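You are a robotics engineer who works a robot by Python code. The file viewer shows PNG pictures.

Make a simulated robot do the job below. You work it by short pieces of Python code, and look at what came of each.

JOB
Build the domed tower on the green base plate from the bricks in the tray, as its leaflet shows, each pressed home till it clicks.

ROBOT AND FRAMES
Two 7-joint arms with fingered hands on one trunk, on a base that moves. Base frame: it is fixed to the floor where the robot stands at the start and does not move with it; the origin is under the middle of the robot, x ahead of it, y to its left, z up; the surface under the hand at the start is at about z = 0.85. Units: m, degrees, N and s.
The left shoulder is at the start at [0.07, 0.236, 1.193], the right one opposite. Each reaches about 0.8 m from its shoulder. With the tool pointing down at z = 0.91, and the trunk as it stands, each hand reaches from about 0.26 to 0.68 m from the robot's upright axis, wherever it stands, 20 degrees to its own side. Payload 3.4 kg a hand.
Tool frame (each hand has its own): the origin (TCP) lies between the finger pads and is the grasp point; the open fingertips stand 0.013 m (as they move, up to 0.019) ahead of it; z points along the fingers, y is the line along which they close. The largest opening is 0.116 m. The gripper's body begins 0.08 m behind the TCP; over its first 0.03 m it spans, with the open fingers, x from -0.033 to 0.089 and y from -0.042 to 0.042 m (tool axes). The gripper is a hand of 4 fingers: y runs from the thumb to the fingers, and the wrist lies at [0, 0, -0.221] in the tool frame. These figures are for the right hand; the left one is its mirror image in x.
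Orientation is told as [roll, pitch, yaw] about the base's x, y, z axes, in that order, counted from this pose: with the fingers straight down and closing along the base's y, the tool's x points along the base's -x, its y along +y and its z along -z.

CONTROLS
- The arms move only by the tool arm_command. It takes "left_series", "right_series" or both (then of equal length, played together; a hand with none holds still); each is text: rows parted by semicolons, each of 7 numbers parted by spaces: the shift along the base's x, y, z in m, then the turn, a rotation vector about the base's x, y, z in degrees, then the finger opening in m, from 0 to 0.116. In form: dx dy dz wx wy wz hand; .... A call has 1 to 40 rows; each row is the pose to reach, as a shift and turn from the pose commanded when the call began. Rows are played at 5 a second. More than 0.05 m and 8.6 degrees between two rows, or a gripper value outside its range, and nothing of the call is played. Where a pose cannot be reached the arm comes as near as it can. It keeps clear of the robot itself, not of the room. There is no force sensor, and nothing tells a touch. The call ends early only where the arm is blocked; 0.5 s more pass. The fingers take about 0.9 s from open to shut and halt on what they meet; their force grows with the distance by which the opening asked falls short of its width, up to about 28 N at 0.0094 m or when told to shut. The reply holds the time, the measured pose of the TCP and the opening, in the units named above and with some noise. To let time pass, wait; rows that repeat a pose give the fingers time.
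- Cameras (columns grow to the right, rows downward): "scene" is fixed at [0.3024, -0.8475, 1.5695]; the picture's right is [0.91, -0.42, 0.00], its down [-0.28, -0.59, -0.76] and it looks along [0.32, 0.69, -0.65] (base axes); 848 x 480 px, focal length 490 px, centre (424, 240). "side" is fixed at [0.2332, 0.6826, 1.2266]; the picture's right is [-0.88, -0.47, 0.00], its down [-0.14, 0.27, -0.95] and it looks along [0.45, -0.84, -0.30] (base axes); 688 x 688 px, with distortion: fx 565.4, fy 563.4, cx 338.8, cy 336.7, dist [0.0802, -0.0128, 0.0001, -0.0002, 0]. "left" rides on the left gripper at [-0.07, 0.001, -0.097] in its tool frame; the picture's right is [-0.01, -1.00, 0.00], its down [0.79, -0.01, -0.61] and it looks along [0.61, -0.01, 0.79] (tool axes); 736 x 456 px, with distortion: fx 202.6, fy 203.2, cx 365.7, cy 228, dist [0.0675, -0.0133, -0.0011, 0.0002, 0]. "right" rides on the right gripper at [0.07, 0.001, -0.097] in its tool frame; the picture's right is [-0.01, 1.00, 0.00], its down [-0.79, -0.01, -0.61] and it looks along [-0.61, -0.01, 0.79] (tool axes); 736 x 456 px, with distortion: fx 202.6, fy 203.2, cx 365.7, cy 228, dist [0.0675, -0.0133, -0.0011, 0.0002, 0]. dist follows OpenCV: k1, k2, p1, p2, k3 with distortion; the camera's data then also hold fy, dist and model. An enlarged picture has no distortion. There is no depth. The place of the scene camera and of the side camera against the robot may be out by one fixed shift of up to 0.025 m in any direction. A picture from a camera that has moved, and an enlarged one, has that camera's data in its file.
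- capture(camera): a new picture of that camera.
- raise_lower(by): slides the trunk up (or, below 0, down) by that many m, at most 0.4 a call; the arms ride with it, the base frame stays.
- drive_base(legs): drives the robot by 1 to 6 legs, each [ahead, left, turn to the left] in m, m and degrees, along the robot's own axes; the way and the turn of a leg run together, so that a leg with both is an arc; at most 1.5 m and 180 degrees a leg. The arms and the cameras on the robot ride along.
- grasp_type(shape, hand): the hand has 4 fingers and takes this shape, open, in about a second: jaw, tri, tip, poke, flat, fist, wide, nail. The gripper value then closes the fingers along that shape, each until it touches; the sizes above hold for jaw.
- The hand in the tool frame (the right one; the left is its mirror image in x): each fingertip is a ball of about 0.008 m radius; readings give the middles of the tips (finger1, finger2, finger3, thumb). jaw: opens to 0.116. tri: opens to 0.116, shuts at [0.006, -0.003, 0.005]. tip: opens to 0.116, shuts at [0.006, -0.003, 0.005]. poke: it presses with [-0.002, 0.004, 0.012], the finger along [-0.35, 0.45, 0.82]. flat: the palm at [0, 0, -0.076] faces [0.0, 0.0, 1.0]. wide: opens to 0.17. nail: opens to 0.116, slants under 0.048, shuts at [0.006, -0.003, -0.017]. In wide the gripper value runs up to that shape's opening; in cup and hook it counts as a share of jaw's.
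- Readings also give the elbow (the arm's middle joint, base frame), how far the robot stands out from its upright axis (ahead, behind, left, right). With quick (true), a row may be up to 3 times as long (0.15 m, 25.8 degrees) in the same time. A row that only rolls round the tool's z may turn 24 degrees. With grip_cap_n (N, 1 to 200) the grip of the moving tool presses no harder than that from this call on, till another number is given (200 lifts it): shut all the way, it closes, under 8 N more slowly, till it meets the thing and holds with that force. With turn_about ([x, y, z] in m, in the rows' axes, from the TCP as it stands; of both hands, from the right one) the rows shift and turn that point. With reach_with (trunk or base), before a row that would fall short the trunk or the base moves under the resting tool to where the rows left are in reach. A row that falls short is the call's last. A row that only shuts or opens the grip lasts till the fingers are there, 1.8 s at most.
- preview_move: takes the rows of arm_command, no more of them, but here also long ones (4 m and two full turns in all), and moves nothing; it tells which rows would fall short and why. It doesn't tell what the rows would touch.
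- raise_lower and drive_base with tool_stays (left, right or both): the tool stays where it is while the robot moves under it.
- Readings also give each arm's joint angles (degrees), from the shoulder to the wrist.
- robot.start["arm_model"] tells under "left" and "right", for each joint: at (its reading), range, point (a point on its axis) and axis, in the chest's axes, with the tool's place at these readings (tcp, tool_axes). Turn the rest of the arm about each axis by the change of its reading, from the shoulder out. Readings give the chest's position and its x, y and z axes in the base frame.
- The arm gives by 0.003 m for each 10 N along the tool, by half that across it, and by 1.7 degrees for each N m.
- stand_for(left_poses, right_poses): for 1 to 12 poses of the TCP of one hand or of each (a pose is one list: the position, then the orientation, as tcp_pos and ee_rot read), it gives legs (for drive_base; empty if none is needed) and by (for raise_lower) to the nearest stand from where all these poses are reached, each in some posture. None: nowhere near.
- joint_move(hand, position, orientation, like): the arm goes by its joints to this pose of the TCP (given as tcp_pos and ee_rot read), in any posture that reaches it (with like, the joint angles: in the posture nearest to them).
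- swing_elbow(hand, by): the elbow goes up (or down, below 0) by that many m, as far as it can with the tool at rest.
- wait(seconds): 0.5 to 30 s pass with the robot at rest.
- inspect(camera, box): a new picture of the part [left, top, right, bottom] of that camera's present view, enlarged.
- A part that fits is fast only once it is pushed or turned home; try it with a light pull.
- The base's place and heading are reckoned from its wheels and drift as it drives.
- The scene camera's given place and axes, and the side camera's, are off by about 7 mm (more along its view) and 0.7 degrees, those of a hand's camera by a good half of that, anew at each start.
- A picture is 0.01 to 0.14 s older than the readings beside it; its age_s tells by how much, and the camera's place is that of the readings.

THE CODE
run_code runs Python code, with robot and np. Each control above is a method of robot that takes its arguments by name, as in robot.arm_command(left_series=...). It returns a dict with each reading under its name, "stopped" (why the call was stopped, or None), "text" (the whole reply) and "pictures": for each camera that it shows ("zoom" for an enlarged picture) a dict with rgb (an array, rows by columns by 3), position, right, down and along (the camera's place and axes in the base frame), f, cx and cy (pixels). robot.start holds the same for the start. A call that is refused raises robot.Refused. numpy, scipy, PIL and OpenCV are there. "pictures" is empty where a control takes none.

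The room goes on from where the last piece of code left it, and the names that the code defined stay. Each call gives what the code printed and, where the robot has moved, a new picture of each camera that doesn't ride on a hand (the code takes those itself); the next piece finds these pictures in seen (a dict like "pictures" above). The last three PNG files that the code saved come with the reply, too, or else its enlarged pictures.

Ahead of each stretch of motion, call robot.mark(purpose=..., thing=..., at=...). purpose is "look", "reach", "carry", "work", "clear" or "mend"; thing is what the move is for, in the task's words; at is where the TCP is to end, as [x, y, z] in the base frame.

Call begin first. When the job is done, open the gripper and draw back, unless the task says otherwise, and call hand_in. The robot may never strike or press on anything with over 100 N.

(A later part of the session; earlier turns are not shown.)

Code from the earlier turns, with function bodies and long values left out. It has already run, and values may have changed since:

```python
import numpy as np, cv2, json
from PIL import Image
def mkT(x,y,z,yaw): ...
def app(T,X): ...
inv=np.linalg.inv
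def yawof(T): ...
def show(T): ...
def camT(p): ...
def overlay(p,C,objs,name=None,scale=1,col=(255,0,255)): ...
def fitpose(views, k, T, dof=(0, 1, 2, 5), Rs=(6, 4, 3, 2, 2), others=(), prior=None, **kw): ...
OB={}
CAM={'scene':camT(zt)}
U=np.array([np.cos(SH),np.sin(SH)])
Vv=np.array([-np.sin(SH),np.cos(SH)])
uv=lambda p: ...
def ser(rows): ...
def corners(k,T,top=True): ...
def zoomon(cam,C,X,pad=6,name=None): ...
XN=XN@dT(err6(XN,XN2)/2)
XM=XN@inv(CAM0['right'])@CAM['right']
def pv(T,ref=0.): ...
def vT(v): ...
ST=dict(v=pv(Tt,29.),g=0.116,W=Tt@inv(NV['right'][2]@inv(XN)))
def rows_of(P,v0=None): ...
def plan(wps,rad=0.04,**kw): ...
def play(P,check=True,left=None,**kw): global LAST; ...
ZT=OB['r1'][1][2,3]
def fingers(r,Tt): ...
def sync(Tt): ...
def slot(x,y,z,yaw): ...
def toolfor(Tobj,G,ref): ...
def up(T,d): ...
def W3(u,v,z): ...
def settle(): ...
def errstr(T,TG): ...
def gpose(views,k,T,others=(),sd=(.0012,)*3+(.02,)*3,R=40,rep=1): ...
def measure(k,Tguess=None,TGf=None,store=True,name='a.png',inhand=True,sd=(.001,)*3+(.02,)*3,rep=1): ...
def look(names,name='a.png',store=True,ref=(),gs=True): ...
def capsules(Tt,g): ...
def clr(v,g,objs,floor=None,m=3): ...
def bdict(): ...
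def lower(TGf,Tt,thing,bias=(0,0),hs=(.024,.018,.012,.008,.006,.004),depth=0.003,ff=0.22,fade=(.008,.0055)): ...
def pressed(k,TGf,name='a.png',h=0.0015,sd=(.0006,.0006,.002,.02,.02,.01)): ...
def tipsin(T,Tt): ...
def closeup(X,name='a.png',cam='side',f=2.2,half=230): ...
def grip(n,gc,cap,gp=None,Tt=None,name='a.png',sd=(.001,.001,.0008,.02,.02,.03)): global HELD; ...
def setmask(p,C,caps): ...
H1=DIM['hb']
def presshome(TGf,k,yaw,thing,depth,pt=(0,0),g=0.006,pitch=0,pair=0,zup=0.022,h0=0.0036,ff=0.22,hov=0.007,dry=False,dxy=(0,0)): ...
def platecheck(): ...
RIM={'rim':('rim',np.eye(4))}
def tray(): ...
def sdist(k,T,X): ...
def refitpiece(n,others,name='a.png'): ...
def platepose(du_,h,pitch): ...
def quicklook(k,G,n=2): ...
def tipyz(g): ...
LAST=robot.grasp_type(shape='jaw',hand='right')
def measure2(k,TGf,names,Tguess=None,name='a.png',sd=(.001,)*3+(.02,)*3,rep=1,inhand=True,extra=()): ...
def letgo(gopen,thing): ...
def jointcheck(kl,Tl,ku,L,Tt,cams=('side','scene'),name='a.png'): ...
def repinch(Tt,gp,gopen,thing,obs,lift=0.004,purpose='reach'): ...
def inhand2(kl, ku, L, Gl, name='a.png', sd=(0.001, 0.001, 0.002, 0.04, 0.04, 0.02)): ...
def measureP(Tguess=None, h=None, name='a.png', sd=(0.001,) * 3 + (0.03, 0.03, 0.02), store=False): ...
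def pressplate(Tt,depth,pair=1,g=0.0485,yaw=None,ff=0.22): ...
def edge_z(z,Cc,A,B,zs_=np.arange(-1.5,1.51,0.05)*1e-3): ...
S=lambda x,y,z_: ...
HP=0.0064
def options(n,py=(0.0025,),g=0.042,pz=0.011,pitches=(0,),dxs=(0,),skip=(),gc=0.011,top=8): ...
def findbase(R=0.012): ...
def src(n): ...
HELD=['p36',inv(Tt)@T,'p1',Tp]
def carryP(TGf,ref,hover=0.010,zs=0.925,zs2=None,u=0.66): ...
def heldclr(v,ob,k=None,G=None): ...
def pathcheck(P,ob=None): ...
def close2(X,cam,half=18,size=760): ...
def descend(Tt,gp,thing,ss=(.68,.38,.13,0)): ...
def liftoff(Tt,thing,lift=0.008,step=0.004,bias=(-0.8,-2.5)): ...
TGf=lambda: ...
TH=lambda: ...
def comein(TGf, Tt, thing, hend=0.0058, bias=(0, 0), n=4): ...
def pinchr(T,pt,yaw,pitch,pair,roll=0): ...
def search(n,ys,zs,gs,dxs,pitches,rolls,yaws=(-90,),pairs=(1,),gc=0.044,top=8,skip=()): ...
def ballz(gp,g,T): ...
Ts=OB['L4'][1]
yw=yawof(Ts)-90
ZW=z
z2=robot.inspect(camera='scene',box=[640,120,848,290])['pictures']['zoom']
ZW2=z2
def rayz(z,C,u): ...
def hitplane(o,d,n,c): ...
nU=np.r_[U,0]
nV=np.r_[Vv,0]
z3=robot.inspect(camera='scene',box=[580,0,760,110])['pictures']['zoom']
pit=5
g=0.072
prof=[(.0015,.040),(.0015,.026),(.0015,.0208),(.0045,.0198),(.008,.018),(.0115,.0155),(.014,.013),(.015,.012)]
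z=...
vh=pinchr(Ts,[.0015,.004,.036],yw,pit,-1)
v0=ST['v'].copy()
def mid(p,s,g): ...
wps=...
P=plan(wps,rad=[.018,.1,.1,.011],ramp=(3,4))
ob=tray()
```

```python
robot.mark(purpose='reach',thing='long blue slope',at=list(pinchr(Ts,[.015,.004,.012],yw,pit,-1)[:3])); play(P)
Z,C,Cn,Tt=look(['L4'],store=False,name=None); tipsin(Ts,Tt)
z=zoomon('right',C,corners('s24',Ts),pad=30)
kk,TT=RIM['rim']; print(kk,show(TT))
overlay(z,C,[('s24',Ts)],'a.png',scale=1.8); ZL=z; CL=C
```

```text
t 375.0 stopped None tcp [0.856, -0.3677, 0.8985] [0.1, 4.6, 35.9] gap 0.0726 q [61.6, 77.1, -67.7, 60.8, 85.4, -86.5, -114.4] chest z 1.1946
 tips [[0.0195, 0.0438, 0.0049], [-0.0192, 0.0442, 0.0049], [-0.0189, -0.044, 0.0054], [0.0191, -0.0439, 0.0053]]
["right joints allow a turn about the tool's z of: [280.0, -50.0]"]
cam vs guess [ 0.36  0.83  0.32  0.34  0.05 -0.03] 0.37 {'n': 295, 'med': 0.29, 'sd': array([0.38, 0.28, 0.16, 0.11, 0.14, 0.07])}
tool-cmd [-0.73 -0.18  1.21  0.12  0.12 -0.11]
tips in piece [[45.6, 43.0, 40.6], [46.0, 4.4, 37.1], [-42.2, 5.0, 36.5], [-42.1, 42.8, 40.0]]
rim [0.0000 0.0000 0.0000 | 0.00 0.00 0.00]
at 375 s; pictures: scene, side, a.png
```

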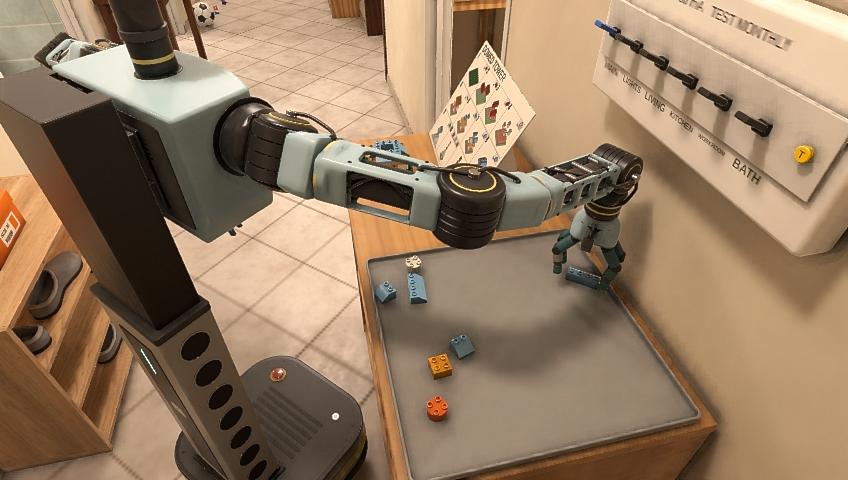

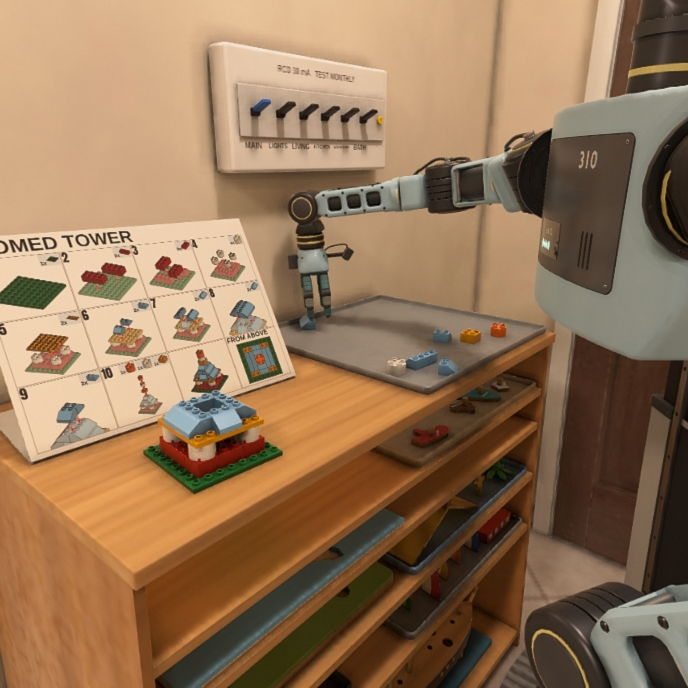

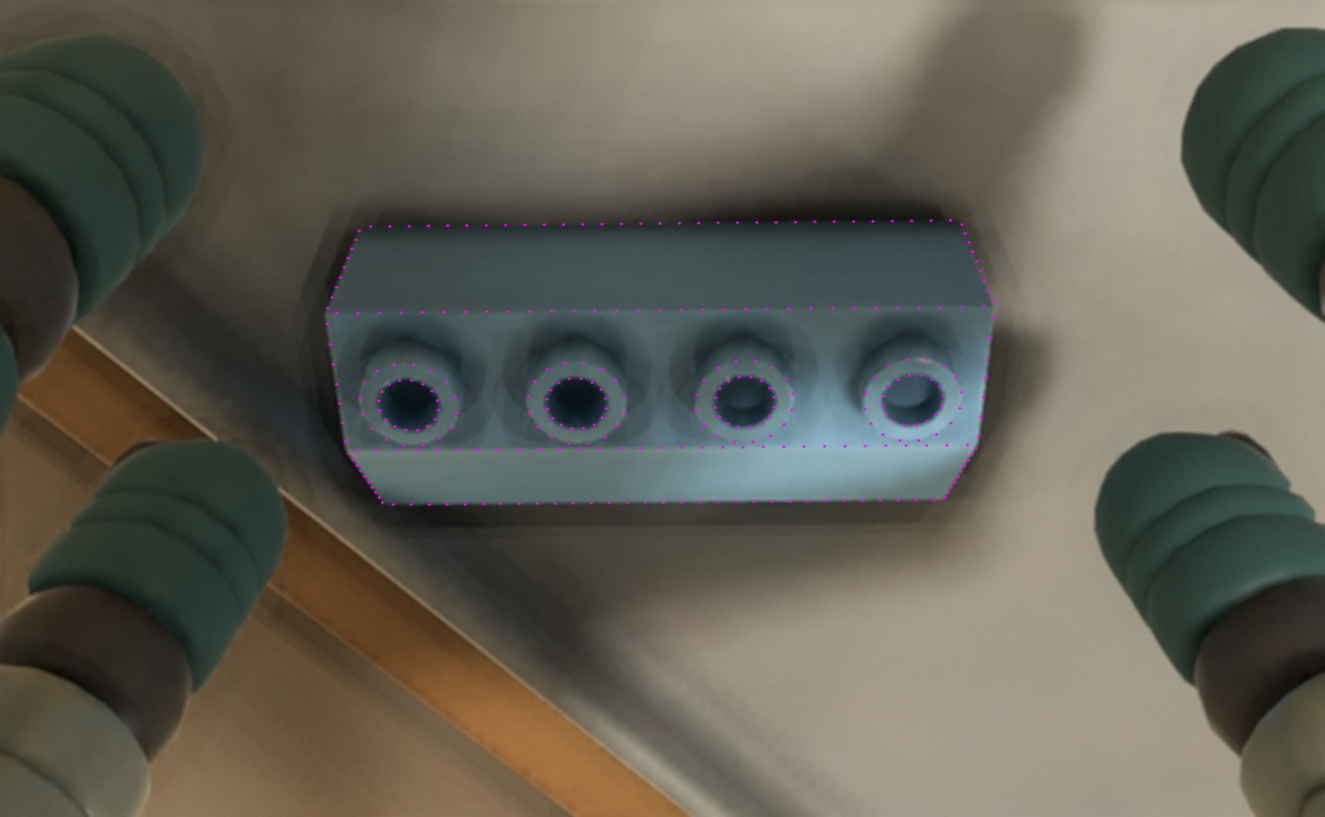

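```python
sync(Tt)
prof=[(.0013,.030),(.0013,.025),(.0013,.0215),(.0013,.0206),(.0045,.0198),(.008,.018),(.0115,.0155),(.014,.013),(.015,.012)]
P=np.array([np.r_[pinchr(Ts,[dx,.004,z],yw,pit,-1),g] for dx,z in prof])
robot.mark(purpose='reach',thing='long blue slope',at=list(P[-1,:3])); play(P)
f=settle(); C=ST['W']@camT(f)@inv(XN)@XM; Tt=C@inv(XM); T0=Ts@mkT(0.011,0,0,0)
z=zoomon('right',C,corners('s24',T0),pad=24); setmask(z,C,fingers(LAST,Tt))
T,s=gpose([(z,C)],'s24',T0,sd=(.002,.002,.0005,1e-6,1e-6,.06),rep=2); T,i=fitpose([(z,C)],'s24',T,dof=(0,1,2,5),Rs=(4,3,2,2),step=0.001)
print(errstr(T,Ts),s,i); tipsin(T,Tt); print('tool-cmd',((pv(Tt,ST['v'][5])-ST['v'])*[1e3,1e3,1e3,1,1,1]).round(2)); overlay(z,C,[('s24',T)],'a.png',scale=1.6)
```

```text
t 377.3 stopped None tcp [0.8485, -0.3581, 0.8734] [0.1, 4.7, 36.4] gap 0.0727 q [58.0, 77.1, -68.4, 63.2, 86.5, -82.5, -112.3] chest z 1.1946
 tips [[0.0195, 0.0438, 0.0049], [-0.0192, 0.0442, 0.0049], [-0.0189, -0.044, 0.0054], [0.0191, -0.0439, 0.0053]]
["right joints allow a turn about the tool's z of: [280.0, -60.0]"]
d(mm) -8.76 8.16 -1.13  rot -0.00 0.00 -0.49 0.38218190502403393 [(481, 484, 0.46)]
tips in piece [[46.7, 43.3, 14.6], [47.6, 4.8, 11.5], [-40.6, 3.9, 10.8], [-41.0, 41.8, 14.0]]
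tool-cmd [ 0.8   0.84 -1.72  0.12 -0.32  0.29]
at 377 s; pictures: scene, side, a.png
```

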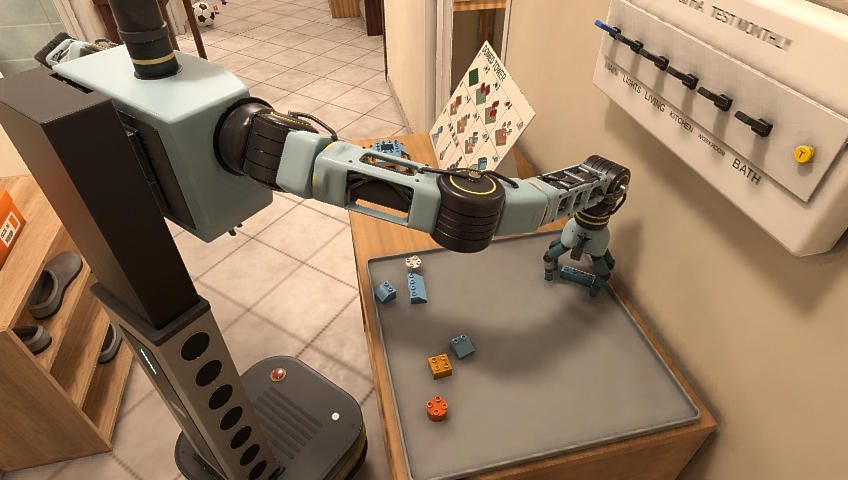

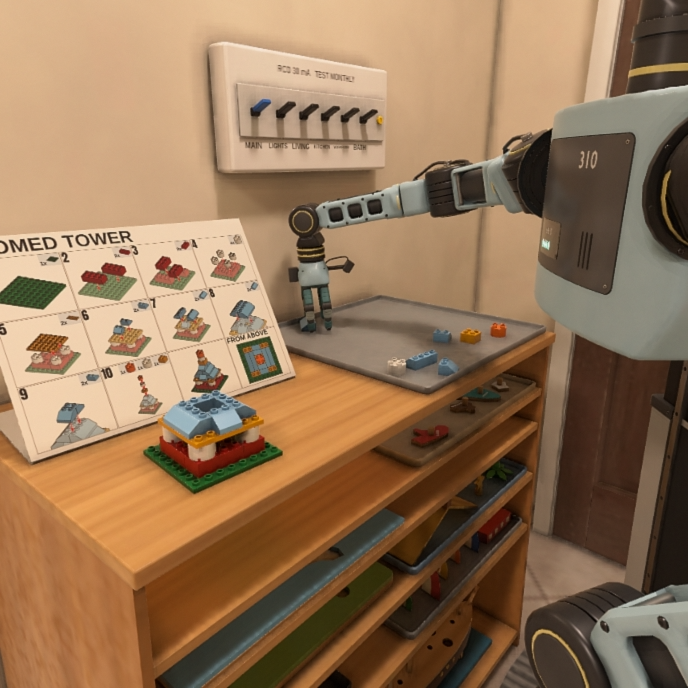

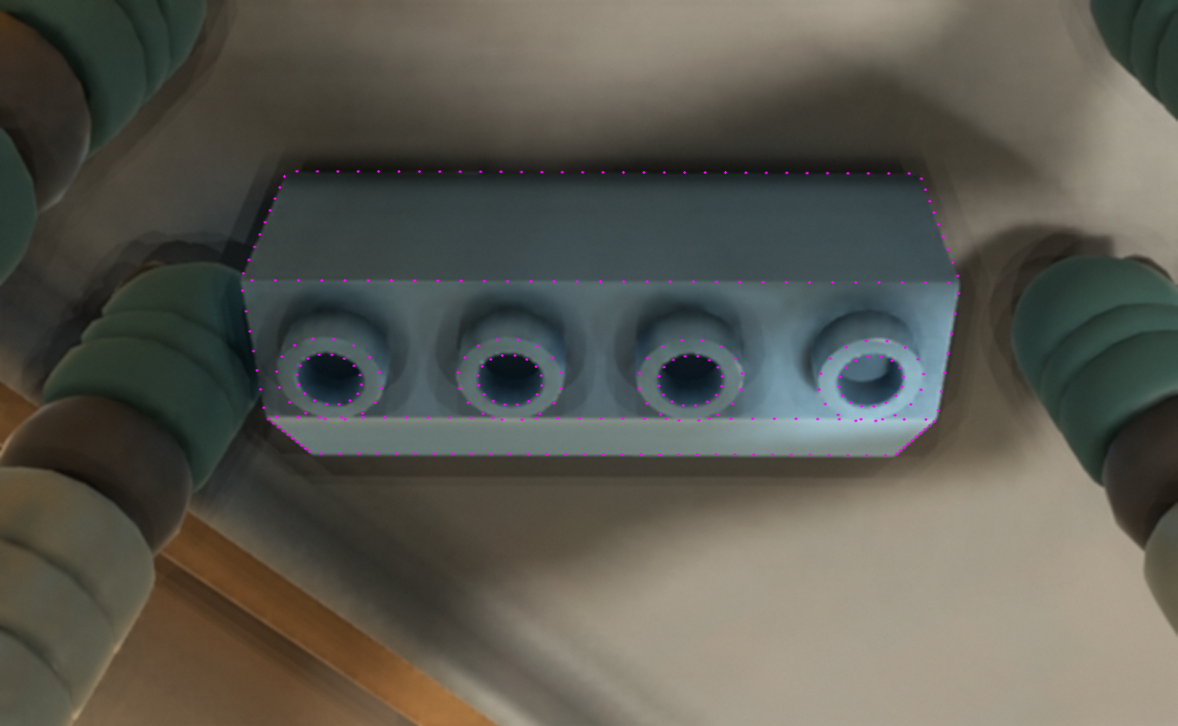

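```python
OB['L4'][1]=T@mkT(0.0035,0,0,0)
T,Tt=grip('L4',0.052,4)
TGf=lambda:slot(0,16,3*H1+HP,180)
vs=toolfor(up(TGf(),0.0036),HELD[1],72); print(vs,[clr(vs,gg,bdict(),m=2) for gg in (0.044,0.06,0.074)])
v0=ST['v'].copy(); g=ST['g']; vh=toolfor(up(TGf(),0.012),HELD[1],72)
def mid(p,s,g): return np.r_[p,v0[3:]+(vh[3:]-v0[3:])*s,g]
wps=[np.r_[v0[:2],0.902,v0[3:],g],mid(W3(0.80,-0.12,0.925),.2,g),mid(W3(0.635,0.08,0.965),.7,g),np.r_[vh[:2],0.968,vh[3:],g],np.r_[vh,g]]
P=plan(wps,rad=[.015,.1,.1,.015],ramp=(3,4)); pathcheck(P)
print(robot.preview_move(right_series=ser(rows_of(P)))['text'])
```

```text
t 378.8 stopped None tcp [0.8486, -0.3581, 0.8732] [0.1, 4.7, 36.5] gap 0.0551 q [58.0, 77.1, -68.4, 63.2, 86.5, -82.5, -112.4] chest z 1.1946
 tips [[0.0193, 0.0344, 0.0053], [-0.0188, 0.0378, 0.0056], [-0.0194, -0.0384, 0.005], [0.0189, -0.0339, 0.0053]]
["right joints allow a turn about the tool's z of: [280.0, -60.0]"]
moved d(mm) -0.38 0.48 0.37  rot 0.49 -0.20 -0.06 0.422 [(480, 483, 0.22)]
in hand [-0.0243 0.0006 0.0154 | 174.79 0.10 90.91] tool-cmd [ 0.93  0.9  -1.83  0.11 -0.3   0.38]
[[33.1, 43.0, 14.0], [37.1, 5.2, 10.3], [-39.1, 3.3, 10.8], [-35.2, 41.5, 14.0]]
[ 0.6758  0.1863  0.9418 -0.0156  5.2103 72.9369] [[(2.5, 'S1'), (2.9, 'S2')], [(5.8, 'S1'), (6.9, 'S2')], [(11.0, 'S1'), (12.0, 'LB')]]
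0 [ 0.845 -0.356  0.886  0.     5.    36.289  0.052] (10.8, 'rim') (17.1, 'rim')
1 [ 0.835 -0.349  0.904 -0.     5.004 37.058  0.052] (30.4, 'rim') (36.3, 'rim')
2 [ 0.806 -0.33   0.912 -0.001  5.018 39.365  0.052] (61.3, 'rim') (66.8, 'rim')
3 [ 0.775 -0.304  0.92  -0.002  5.034 42.135  0.052] (65.7, 'rim') (76.2, 'rim')
4 [ 0.749 -0.273  0.927 -0.004  5.05  45.022  0.052] (54.3, 'rim') (62.7, 'rim')
5 [ 0.727 -0.239  0.934 -0.005  5.067 47.927  0.052] (52.8, 'rim') (57.5, 'rim')
6 [ 0.708 -0.203  0.941 -0.006  5.083 50.821  0.052] (56.7, 'rim') (58.7, 'rim')
7 [ 0.689 -0.166  0.947 -0.007  5.1   53.707  0.052] (63.0, 'rim') (65.0, 'rim')
8 [ 0.672 -0.13   0.953 -0.009  5.116 56.571  0.052] (72.3, 'rim') (74.5, 'rim')
9 [ 0.659 -0.091  0.958 -0.01   5.132 59.306  0.052] (93.7, 'rim') (84.9, 'rim')
10 [ 0.651 -0.05   0.962 -0.011  5.147 61.841  0.052] (123.5, 'rim') (106.7, 'rim')
11 [ 0.649 -0.009  0.965 -0.012  5.16  64.112  0.052] (92.9, 'LA') (108.1, 'LA')
12 [ 0.652  0.032  0.966 -0.013  5.171 66.1    0.052] (60.1, 'LA') (74.6, 'LA')
13 [ 0.658  0.073  0.967 -0.013  5.181 67.912  0.052] (34.2, 'LA') (47.4, 'LA')
14 [ 0.664  0.114  0.967 -0.014  5.192 69.717  0.052] (24.8, 'LA') (27.7, 'LA')
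15 [ 0.67   0.148  0.968 -0.015  5.2   71.221  0.052] (25.0, 'LA') (27.0, 'LA')
16 [ 0.674  0.173  0.968 -0.015  5.207 72.349  0.052] (19.3, 'LB') (22.3, 'S1')
17 [ 0.676  0.186  0.959 -0.016  5.21  72.917  0.052] (10.5, 'LB') (14.2, 'S1')
18 [ 0.676  0.186  0.95  -0.016  5.21  72.937  0.052] (7.7, 'LB') (11.5, 'S1')
every row is in reach
right fingertips at the last pose, as now bent (base frame): [[0.643, 0.176, 0.947], [0.65, 0.214, 0.943], [0.723, 0.191, 0.943], [0.708, 0.156, 0.947]]
at 379 s; pictures: scene, side, a.png
```

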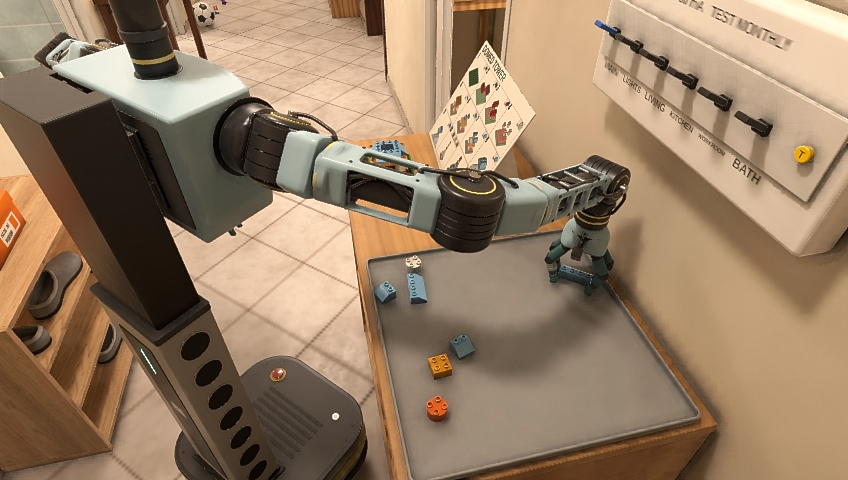

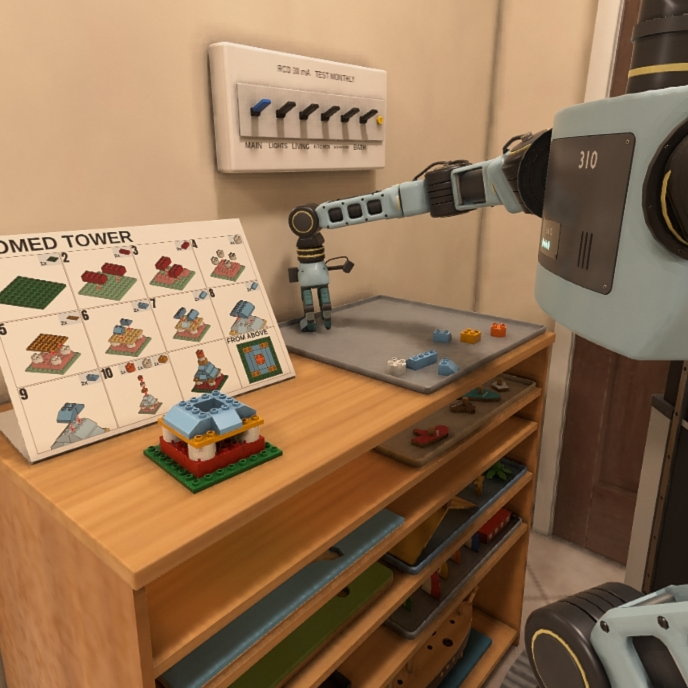

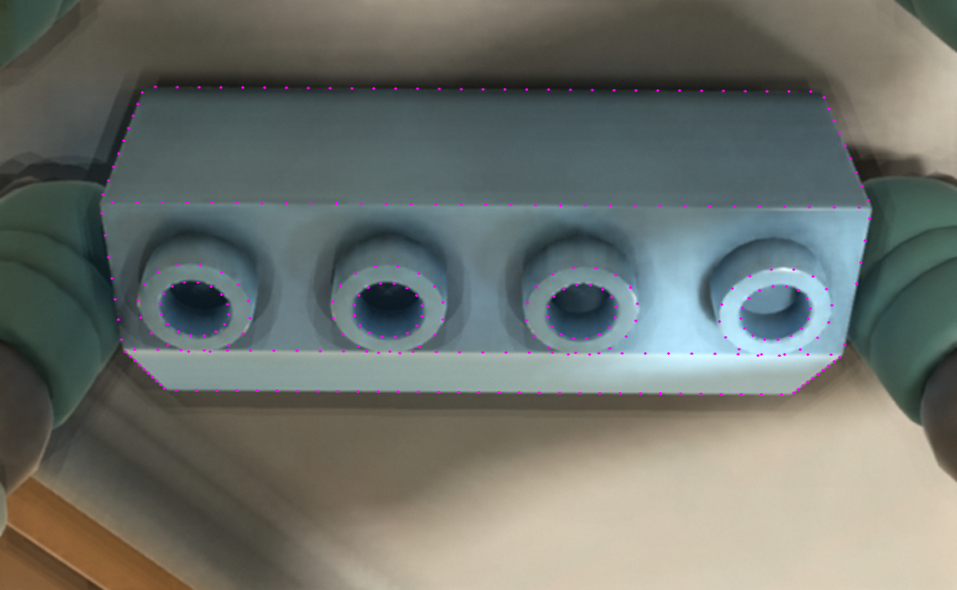

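```python
robot.mark(purpose='carry',thing='long blue slope',at=list(vh[:3])); play(P)
platecheck()
T,Tt=measure('s24',TGf=TGf)
```

```text
t 384.1 stopped None tcp [0.681, 0.1847, 0.9499] [0.2, 5.0, 73.1] gap 0.0541 q [80.7, 12.6, -79.2, 68.8, 79.4, -99.4, -79.2] chest z 1.1905
 tips [[0.0193, 0.0344, 0.0053], [-0.0193, 0.0369, 0.0048], [-0.019, -0.0371, 0.0053], [0.0189, -0.0339, 0.0053]]
["right joints allow a turn about the tool's z of: [260.0, -90.0]"]
plate d(mm) 0.05 -0.01 -0.02  rot -0.00 -0.00 0.00 [(777, 782, 0.14)]
plate d(mm) -0.03 0.02 0.00  rot 0.00 0.00 -0.01 [(501, 503, 0.14)]
cam vs guess [-0.34 -0.95  0.18 -0.1  -0.09 -0.04] 0.387 {'n': 1954, 'med': 0.55, 'sd': array([0.11, 0.08, 0.08, 0.03, 0.04, 0.02])}
OFFSET  : d(mm) 0.29 0.48 11.71  rot 0.21 0.27 0.38 0.45 [(464, 474, 0.4), (377, 381, 0.41)]
tool-cmd [ 0.42 -0.14 -0.49  0.17 -0.38  0.21]
in hand [-0.0246 0.0006 0.0154 | 174.96 0.17 90.72]
at 384 s; pictures: scene, side, a.png
```

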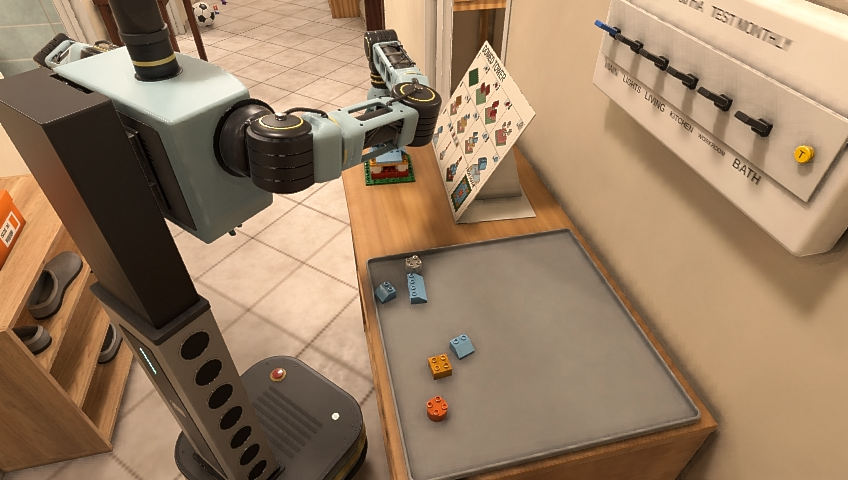

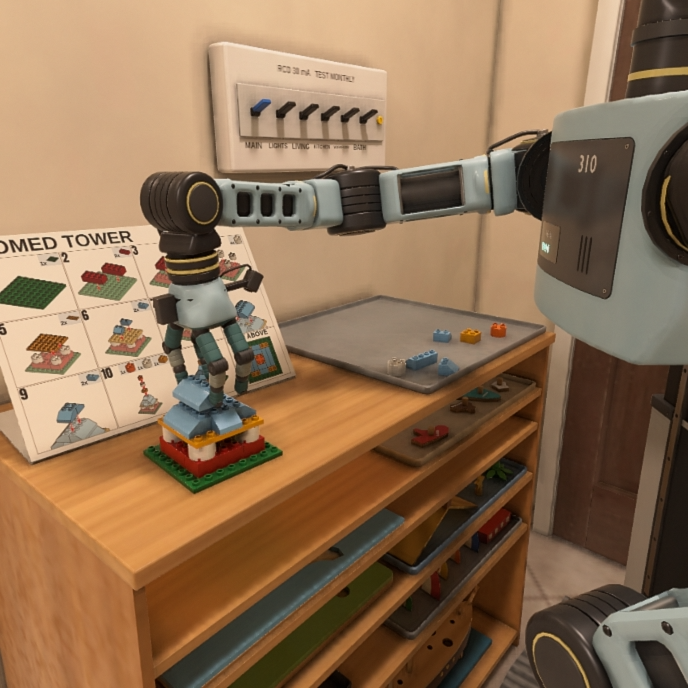

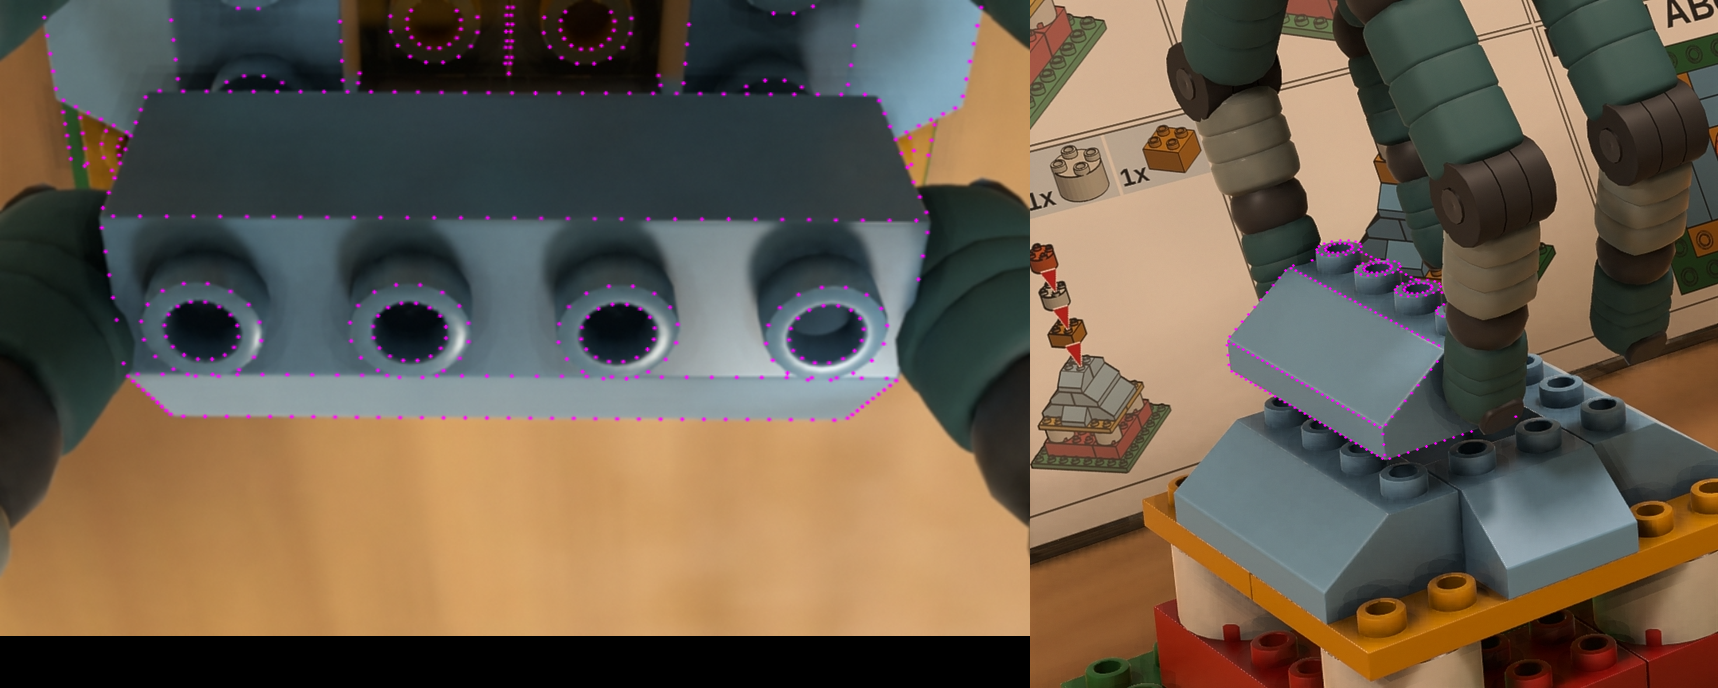

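```python
lower(TGf,Tt,'long blue slope',bias=(0.3,0),hs=(.0095,.0075,.006,.0049,.004),fade=(.003,.002),depth=0.001)
platecheck()
T,Tt=measure('s24',TGf=TGf,name='b.png')
e=inv(TGf())@T; assert np.abs(e[:2,3]).max()<0.0011 and e[2,3]<0.0047
letgo(0.072,'long blue slope'); platecheck()
T,Tt=measure('s24',Tguess=up(TGf(),0.0036),TGf=TGf,store=False,inhand=False); sync(Tt); tipsin(T,Tt)
```

```text
t 385.8 stopped None tcp [0.6805, 0.1851, 0.9425] [-0.3, 5.2, 72.5] gap 0.0538 q [80.0, 12.4, -79.7, 68.7, 78.6, -98.8, -78.6] chest z 1.1906
 tips [[0.0193, 0.0344, 0.0053], [-0.0193, 0.0369, 0.0048], [-0.0188, -0.0366, 0.0048], [0.0189, -0.0339, 0.0053]]
["right joints allow a turn about the tool's z of: [260.0, -90.0]"]
plate d(mm) 0.24 0.09 0.00  rot -0.00 -0.00 -0.10 [(776, 781, 0.15)]
plate d(mm) 0.00 -0.00 0.00  rot 0.00 0.00 -0.00 [(500, 503, 0.13)]
cam vs guess [-0.11  0.2  -1.34 -0.11 -0.12 -0.18] 0.39 {'n': 1799, 'med': 0.55, 'sd': array([0.11, 0.08, 0.09, 0.04, 0.04, 0.02])}
OFFSET  : d(mm) -0.01 0.14 3.83  rot 0.01 -0.14 -0.00 0.465 [(461, 469, 0.35), (372, 375, 0.35)]
tool-cmd [ 0.27  0.09  0.68 -0.2  -0.07 -0.15]
in hand [-0.0245 0.0008 0.0152 | 175.02 0.22 90.68]
t 389.3 stopped None tcp [0.6805, 0.1854, 0.9421] [-0.3, 5.2, 72.5] gap 0.0707 q [80.0, 12.4, -79.8, 68.7, 78.6, -98.8, -78.6] chest z 1.1906
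 tips [[0.0187, 0.0446, 0.0041], [-0.0192, 0.042, 0.0053], [-0.0193, -0.0418, 0.0058], [0.0191, -0.0439, 0.0055]]
["right joints allow a turn about the tool's z of: [260.0, -90.0]"]
plate d(mm) 0.00 0.02 -0.00  rot -0.00 -0.00 0.00 [(778, 783, 0.15)]
plate d(mm) -0.00 -0.00 0.00  rot 0.00 0.00 -0.01 [(499, 503, 0.13)]
cam vs guess [-0.21  0.29 -1.08 -0.07 -0.12 -0.19] 0.396 {'n': 1921, 'med': 0.56, 'sd': array([0.1 , 0.07, 0.08, 0.03, 0.04, 0.02])}
OFFSET  : d(mm) -0.01 0.09 3.71  rot 0.00 -0.17 0.01 0.456 [(471, 485, 0.4), (389, 391, 0.37)]
tool-cmd [ 0.37  0.45  0.03 -0.2   0.01 -0.13]
tips in piece [[43.3, 42.2, 14.2], [41.2, 4.6, 9.7], [-42.6, 3.5, 9.4], [-45.2, 41.7, 13.1]]
at 389 s; pictures: scene, side, b.png, a.png
```

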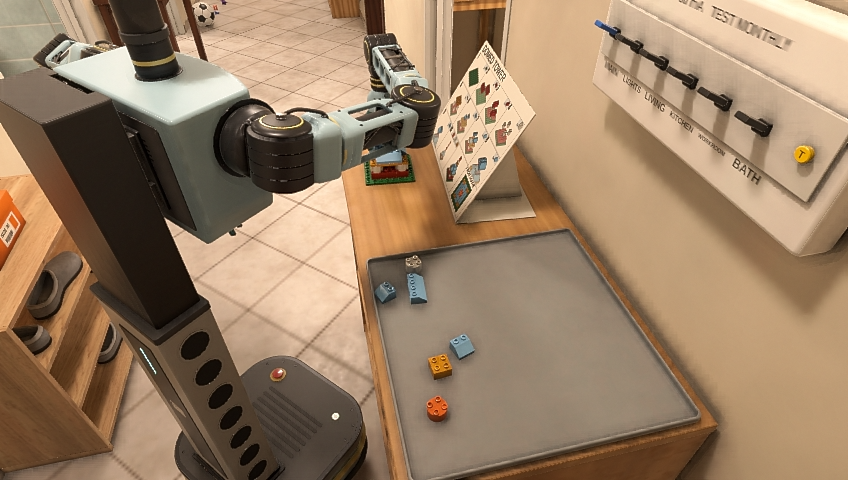

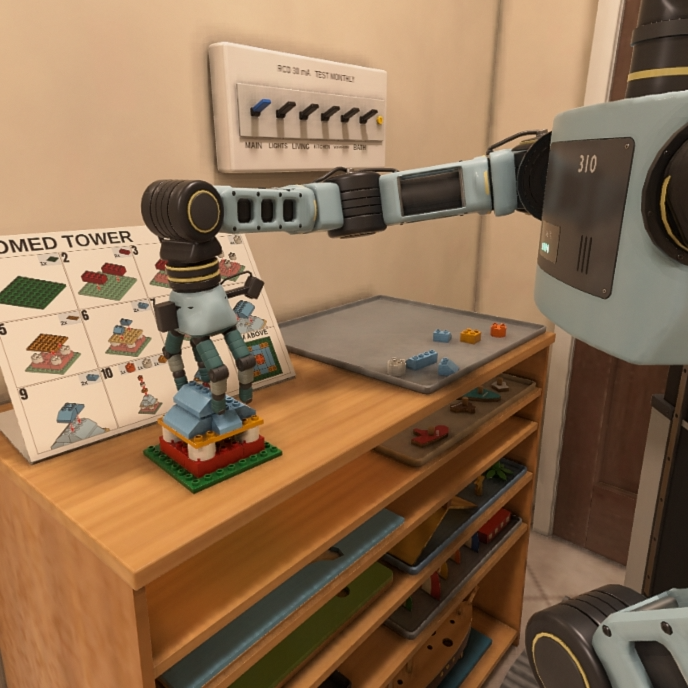

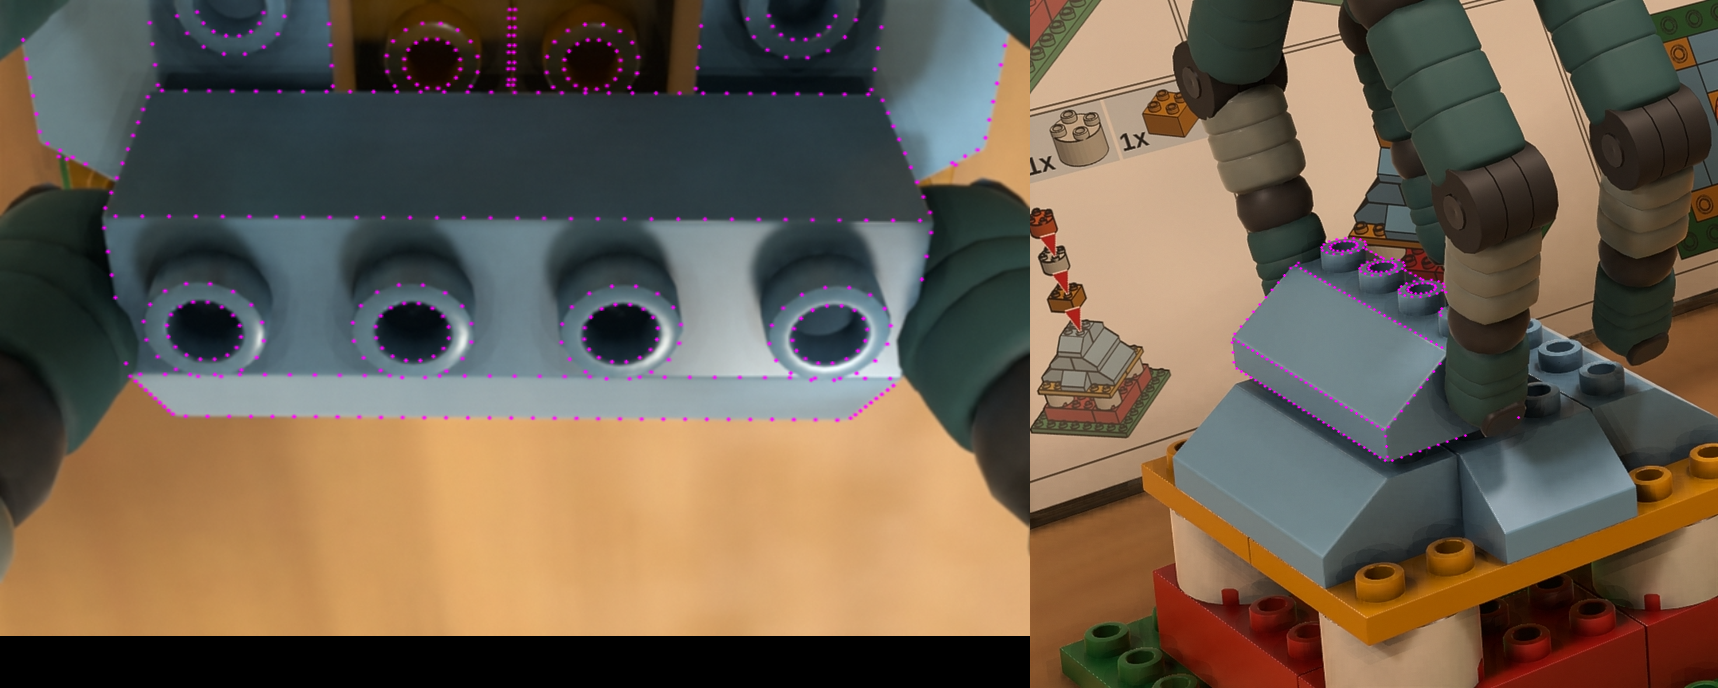

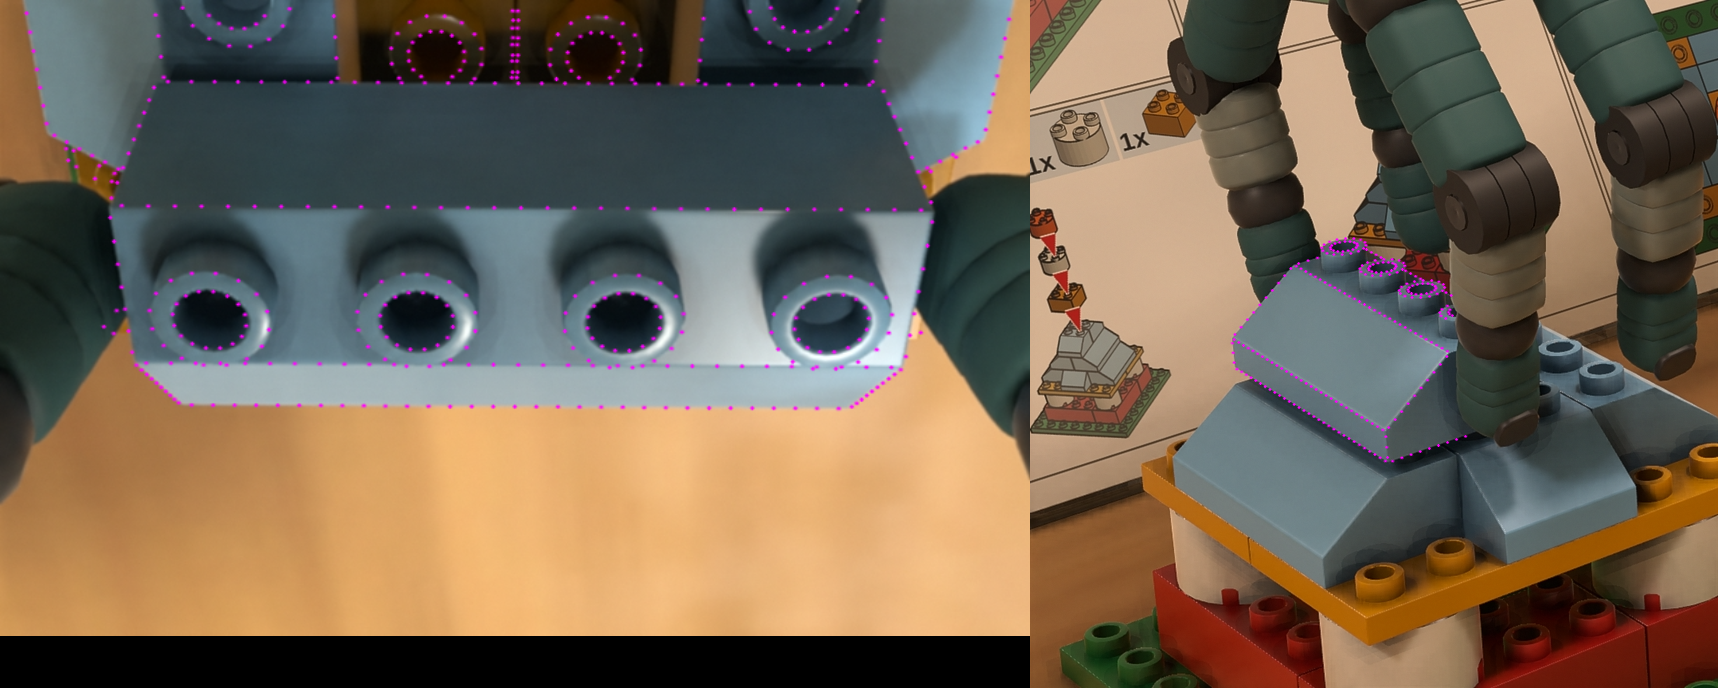

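```python
presshome(TGf,'s24',yawof(TGf())-90,'long blue slope',0.026,pt=(0,0.0045),g=0.016,pitch=2,pair=-1,zup=0.026,h0=0.0035,dxy=(-1,1.5),cap=12)
platecheck()
T,Tt=pressed('s24',TGf,h=0.0003,name='b.png',sd=(.0003,.0003,.001,.01,.01,.004))
closeup(slot(-10,32,3*H1+HP,0)[:3,3])
```

```text
way (5.2, 'it') others when home [(16.3, 'S1'), (16.3, 'S2')]
t 393.1 stopped None tcp [0.6816, 0.1887, 0.9547] [-0.3, 0.5, 72.1] gap 0.016 q [79.6, 14.6, -77.7, 71.8, 77.5, -96.7, -77.8] chest z 1.1913
 tips [[0.019, 0.0161, 0.0043], [-0.0186, 0.0089, 0.0021], [-0.0193, -0.0104, 0.0012], [0.0197, -0.0157, 0.004]]
["right joints allow a turn about the tool's z of: [260.0, -90.0]"]
plate d(mm) 1.14 0.23 -0.03  rot -0.00 -0.00 -0.30 [(774, 780, 0.15)]
plate d(mm) -0.04 0.02 0.00  rot 0.00 0.00 -0.00 [(500, 503, 0.15)]
cam vs guess [ 0.69  0.48 -1.21 -0.09 -0.02 -0.05] 0.377 {'n': 1646, 'med': 0.57, 'sd': array([0.12, 0.09, 0.09, 0.04, 0.04, 0.03])}
OFFSET  : d(mm) 0.05 0.14 0.02  rot 0.37 -0.17 -0.03 0.381 [(288, 302, 0.43), (278, 278, 0.47)]
tool-cmd [-3.11 -0.89 18.78 -0.29 -1.42  0.26]
in hand [-0.0205 -0.0006 0.0332 | 179.05 0.13 90.59]
[[16.4, 39.2, 29.5], [9.6, 1.5, 31.1], [-9.7, 0.6, 32.1], [-15.4, 39.6, 29.9]]
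at 393 s; pictures: scene, side, b.png, a.png
```

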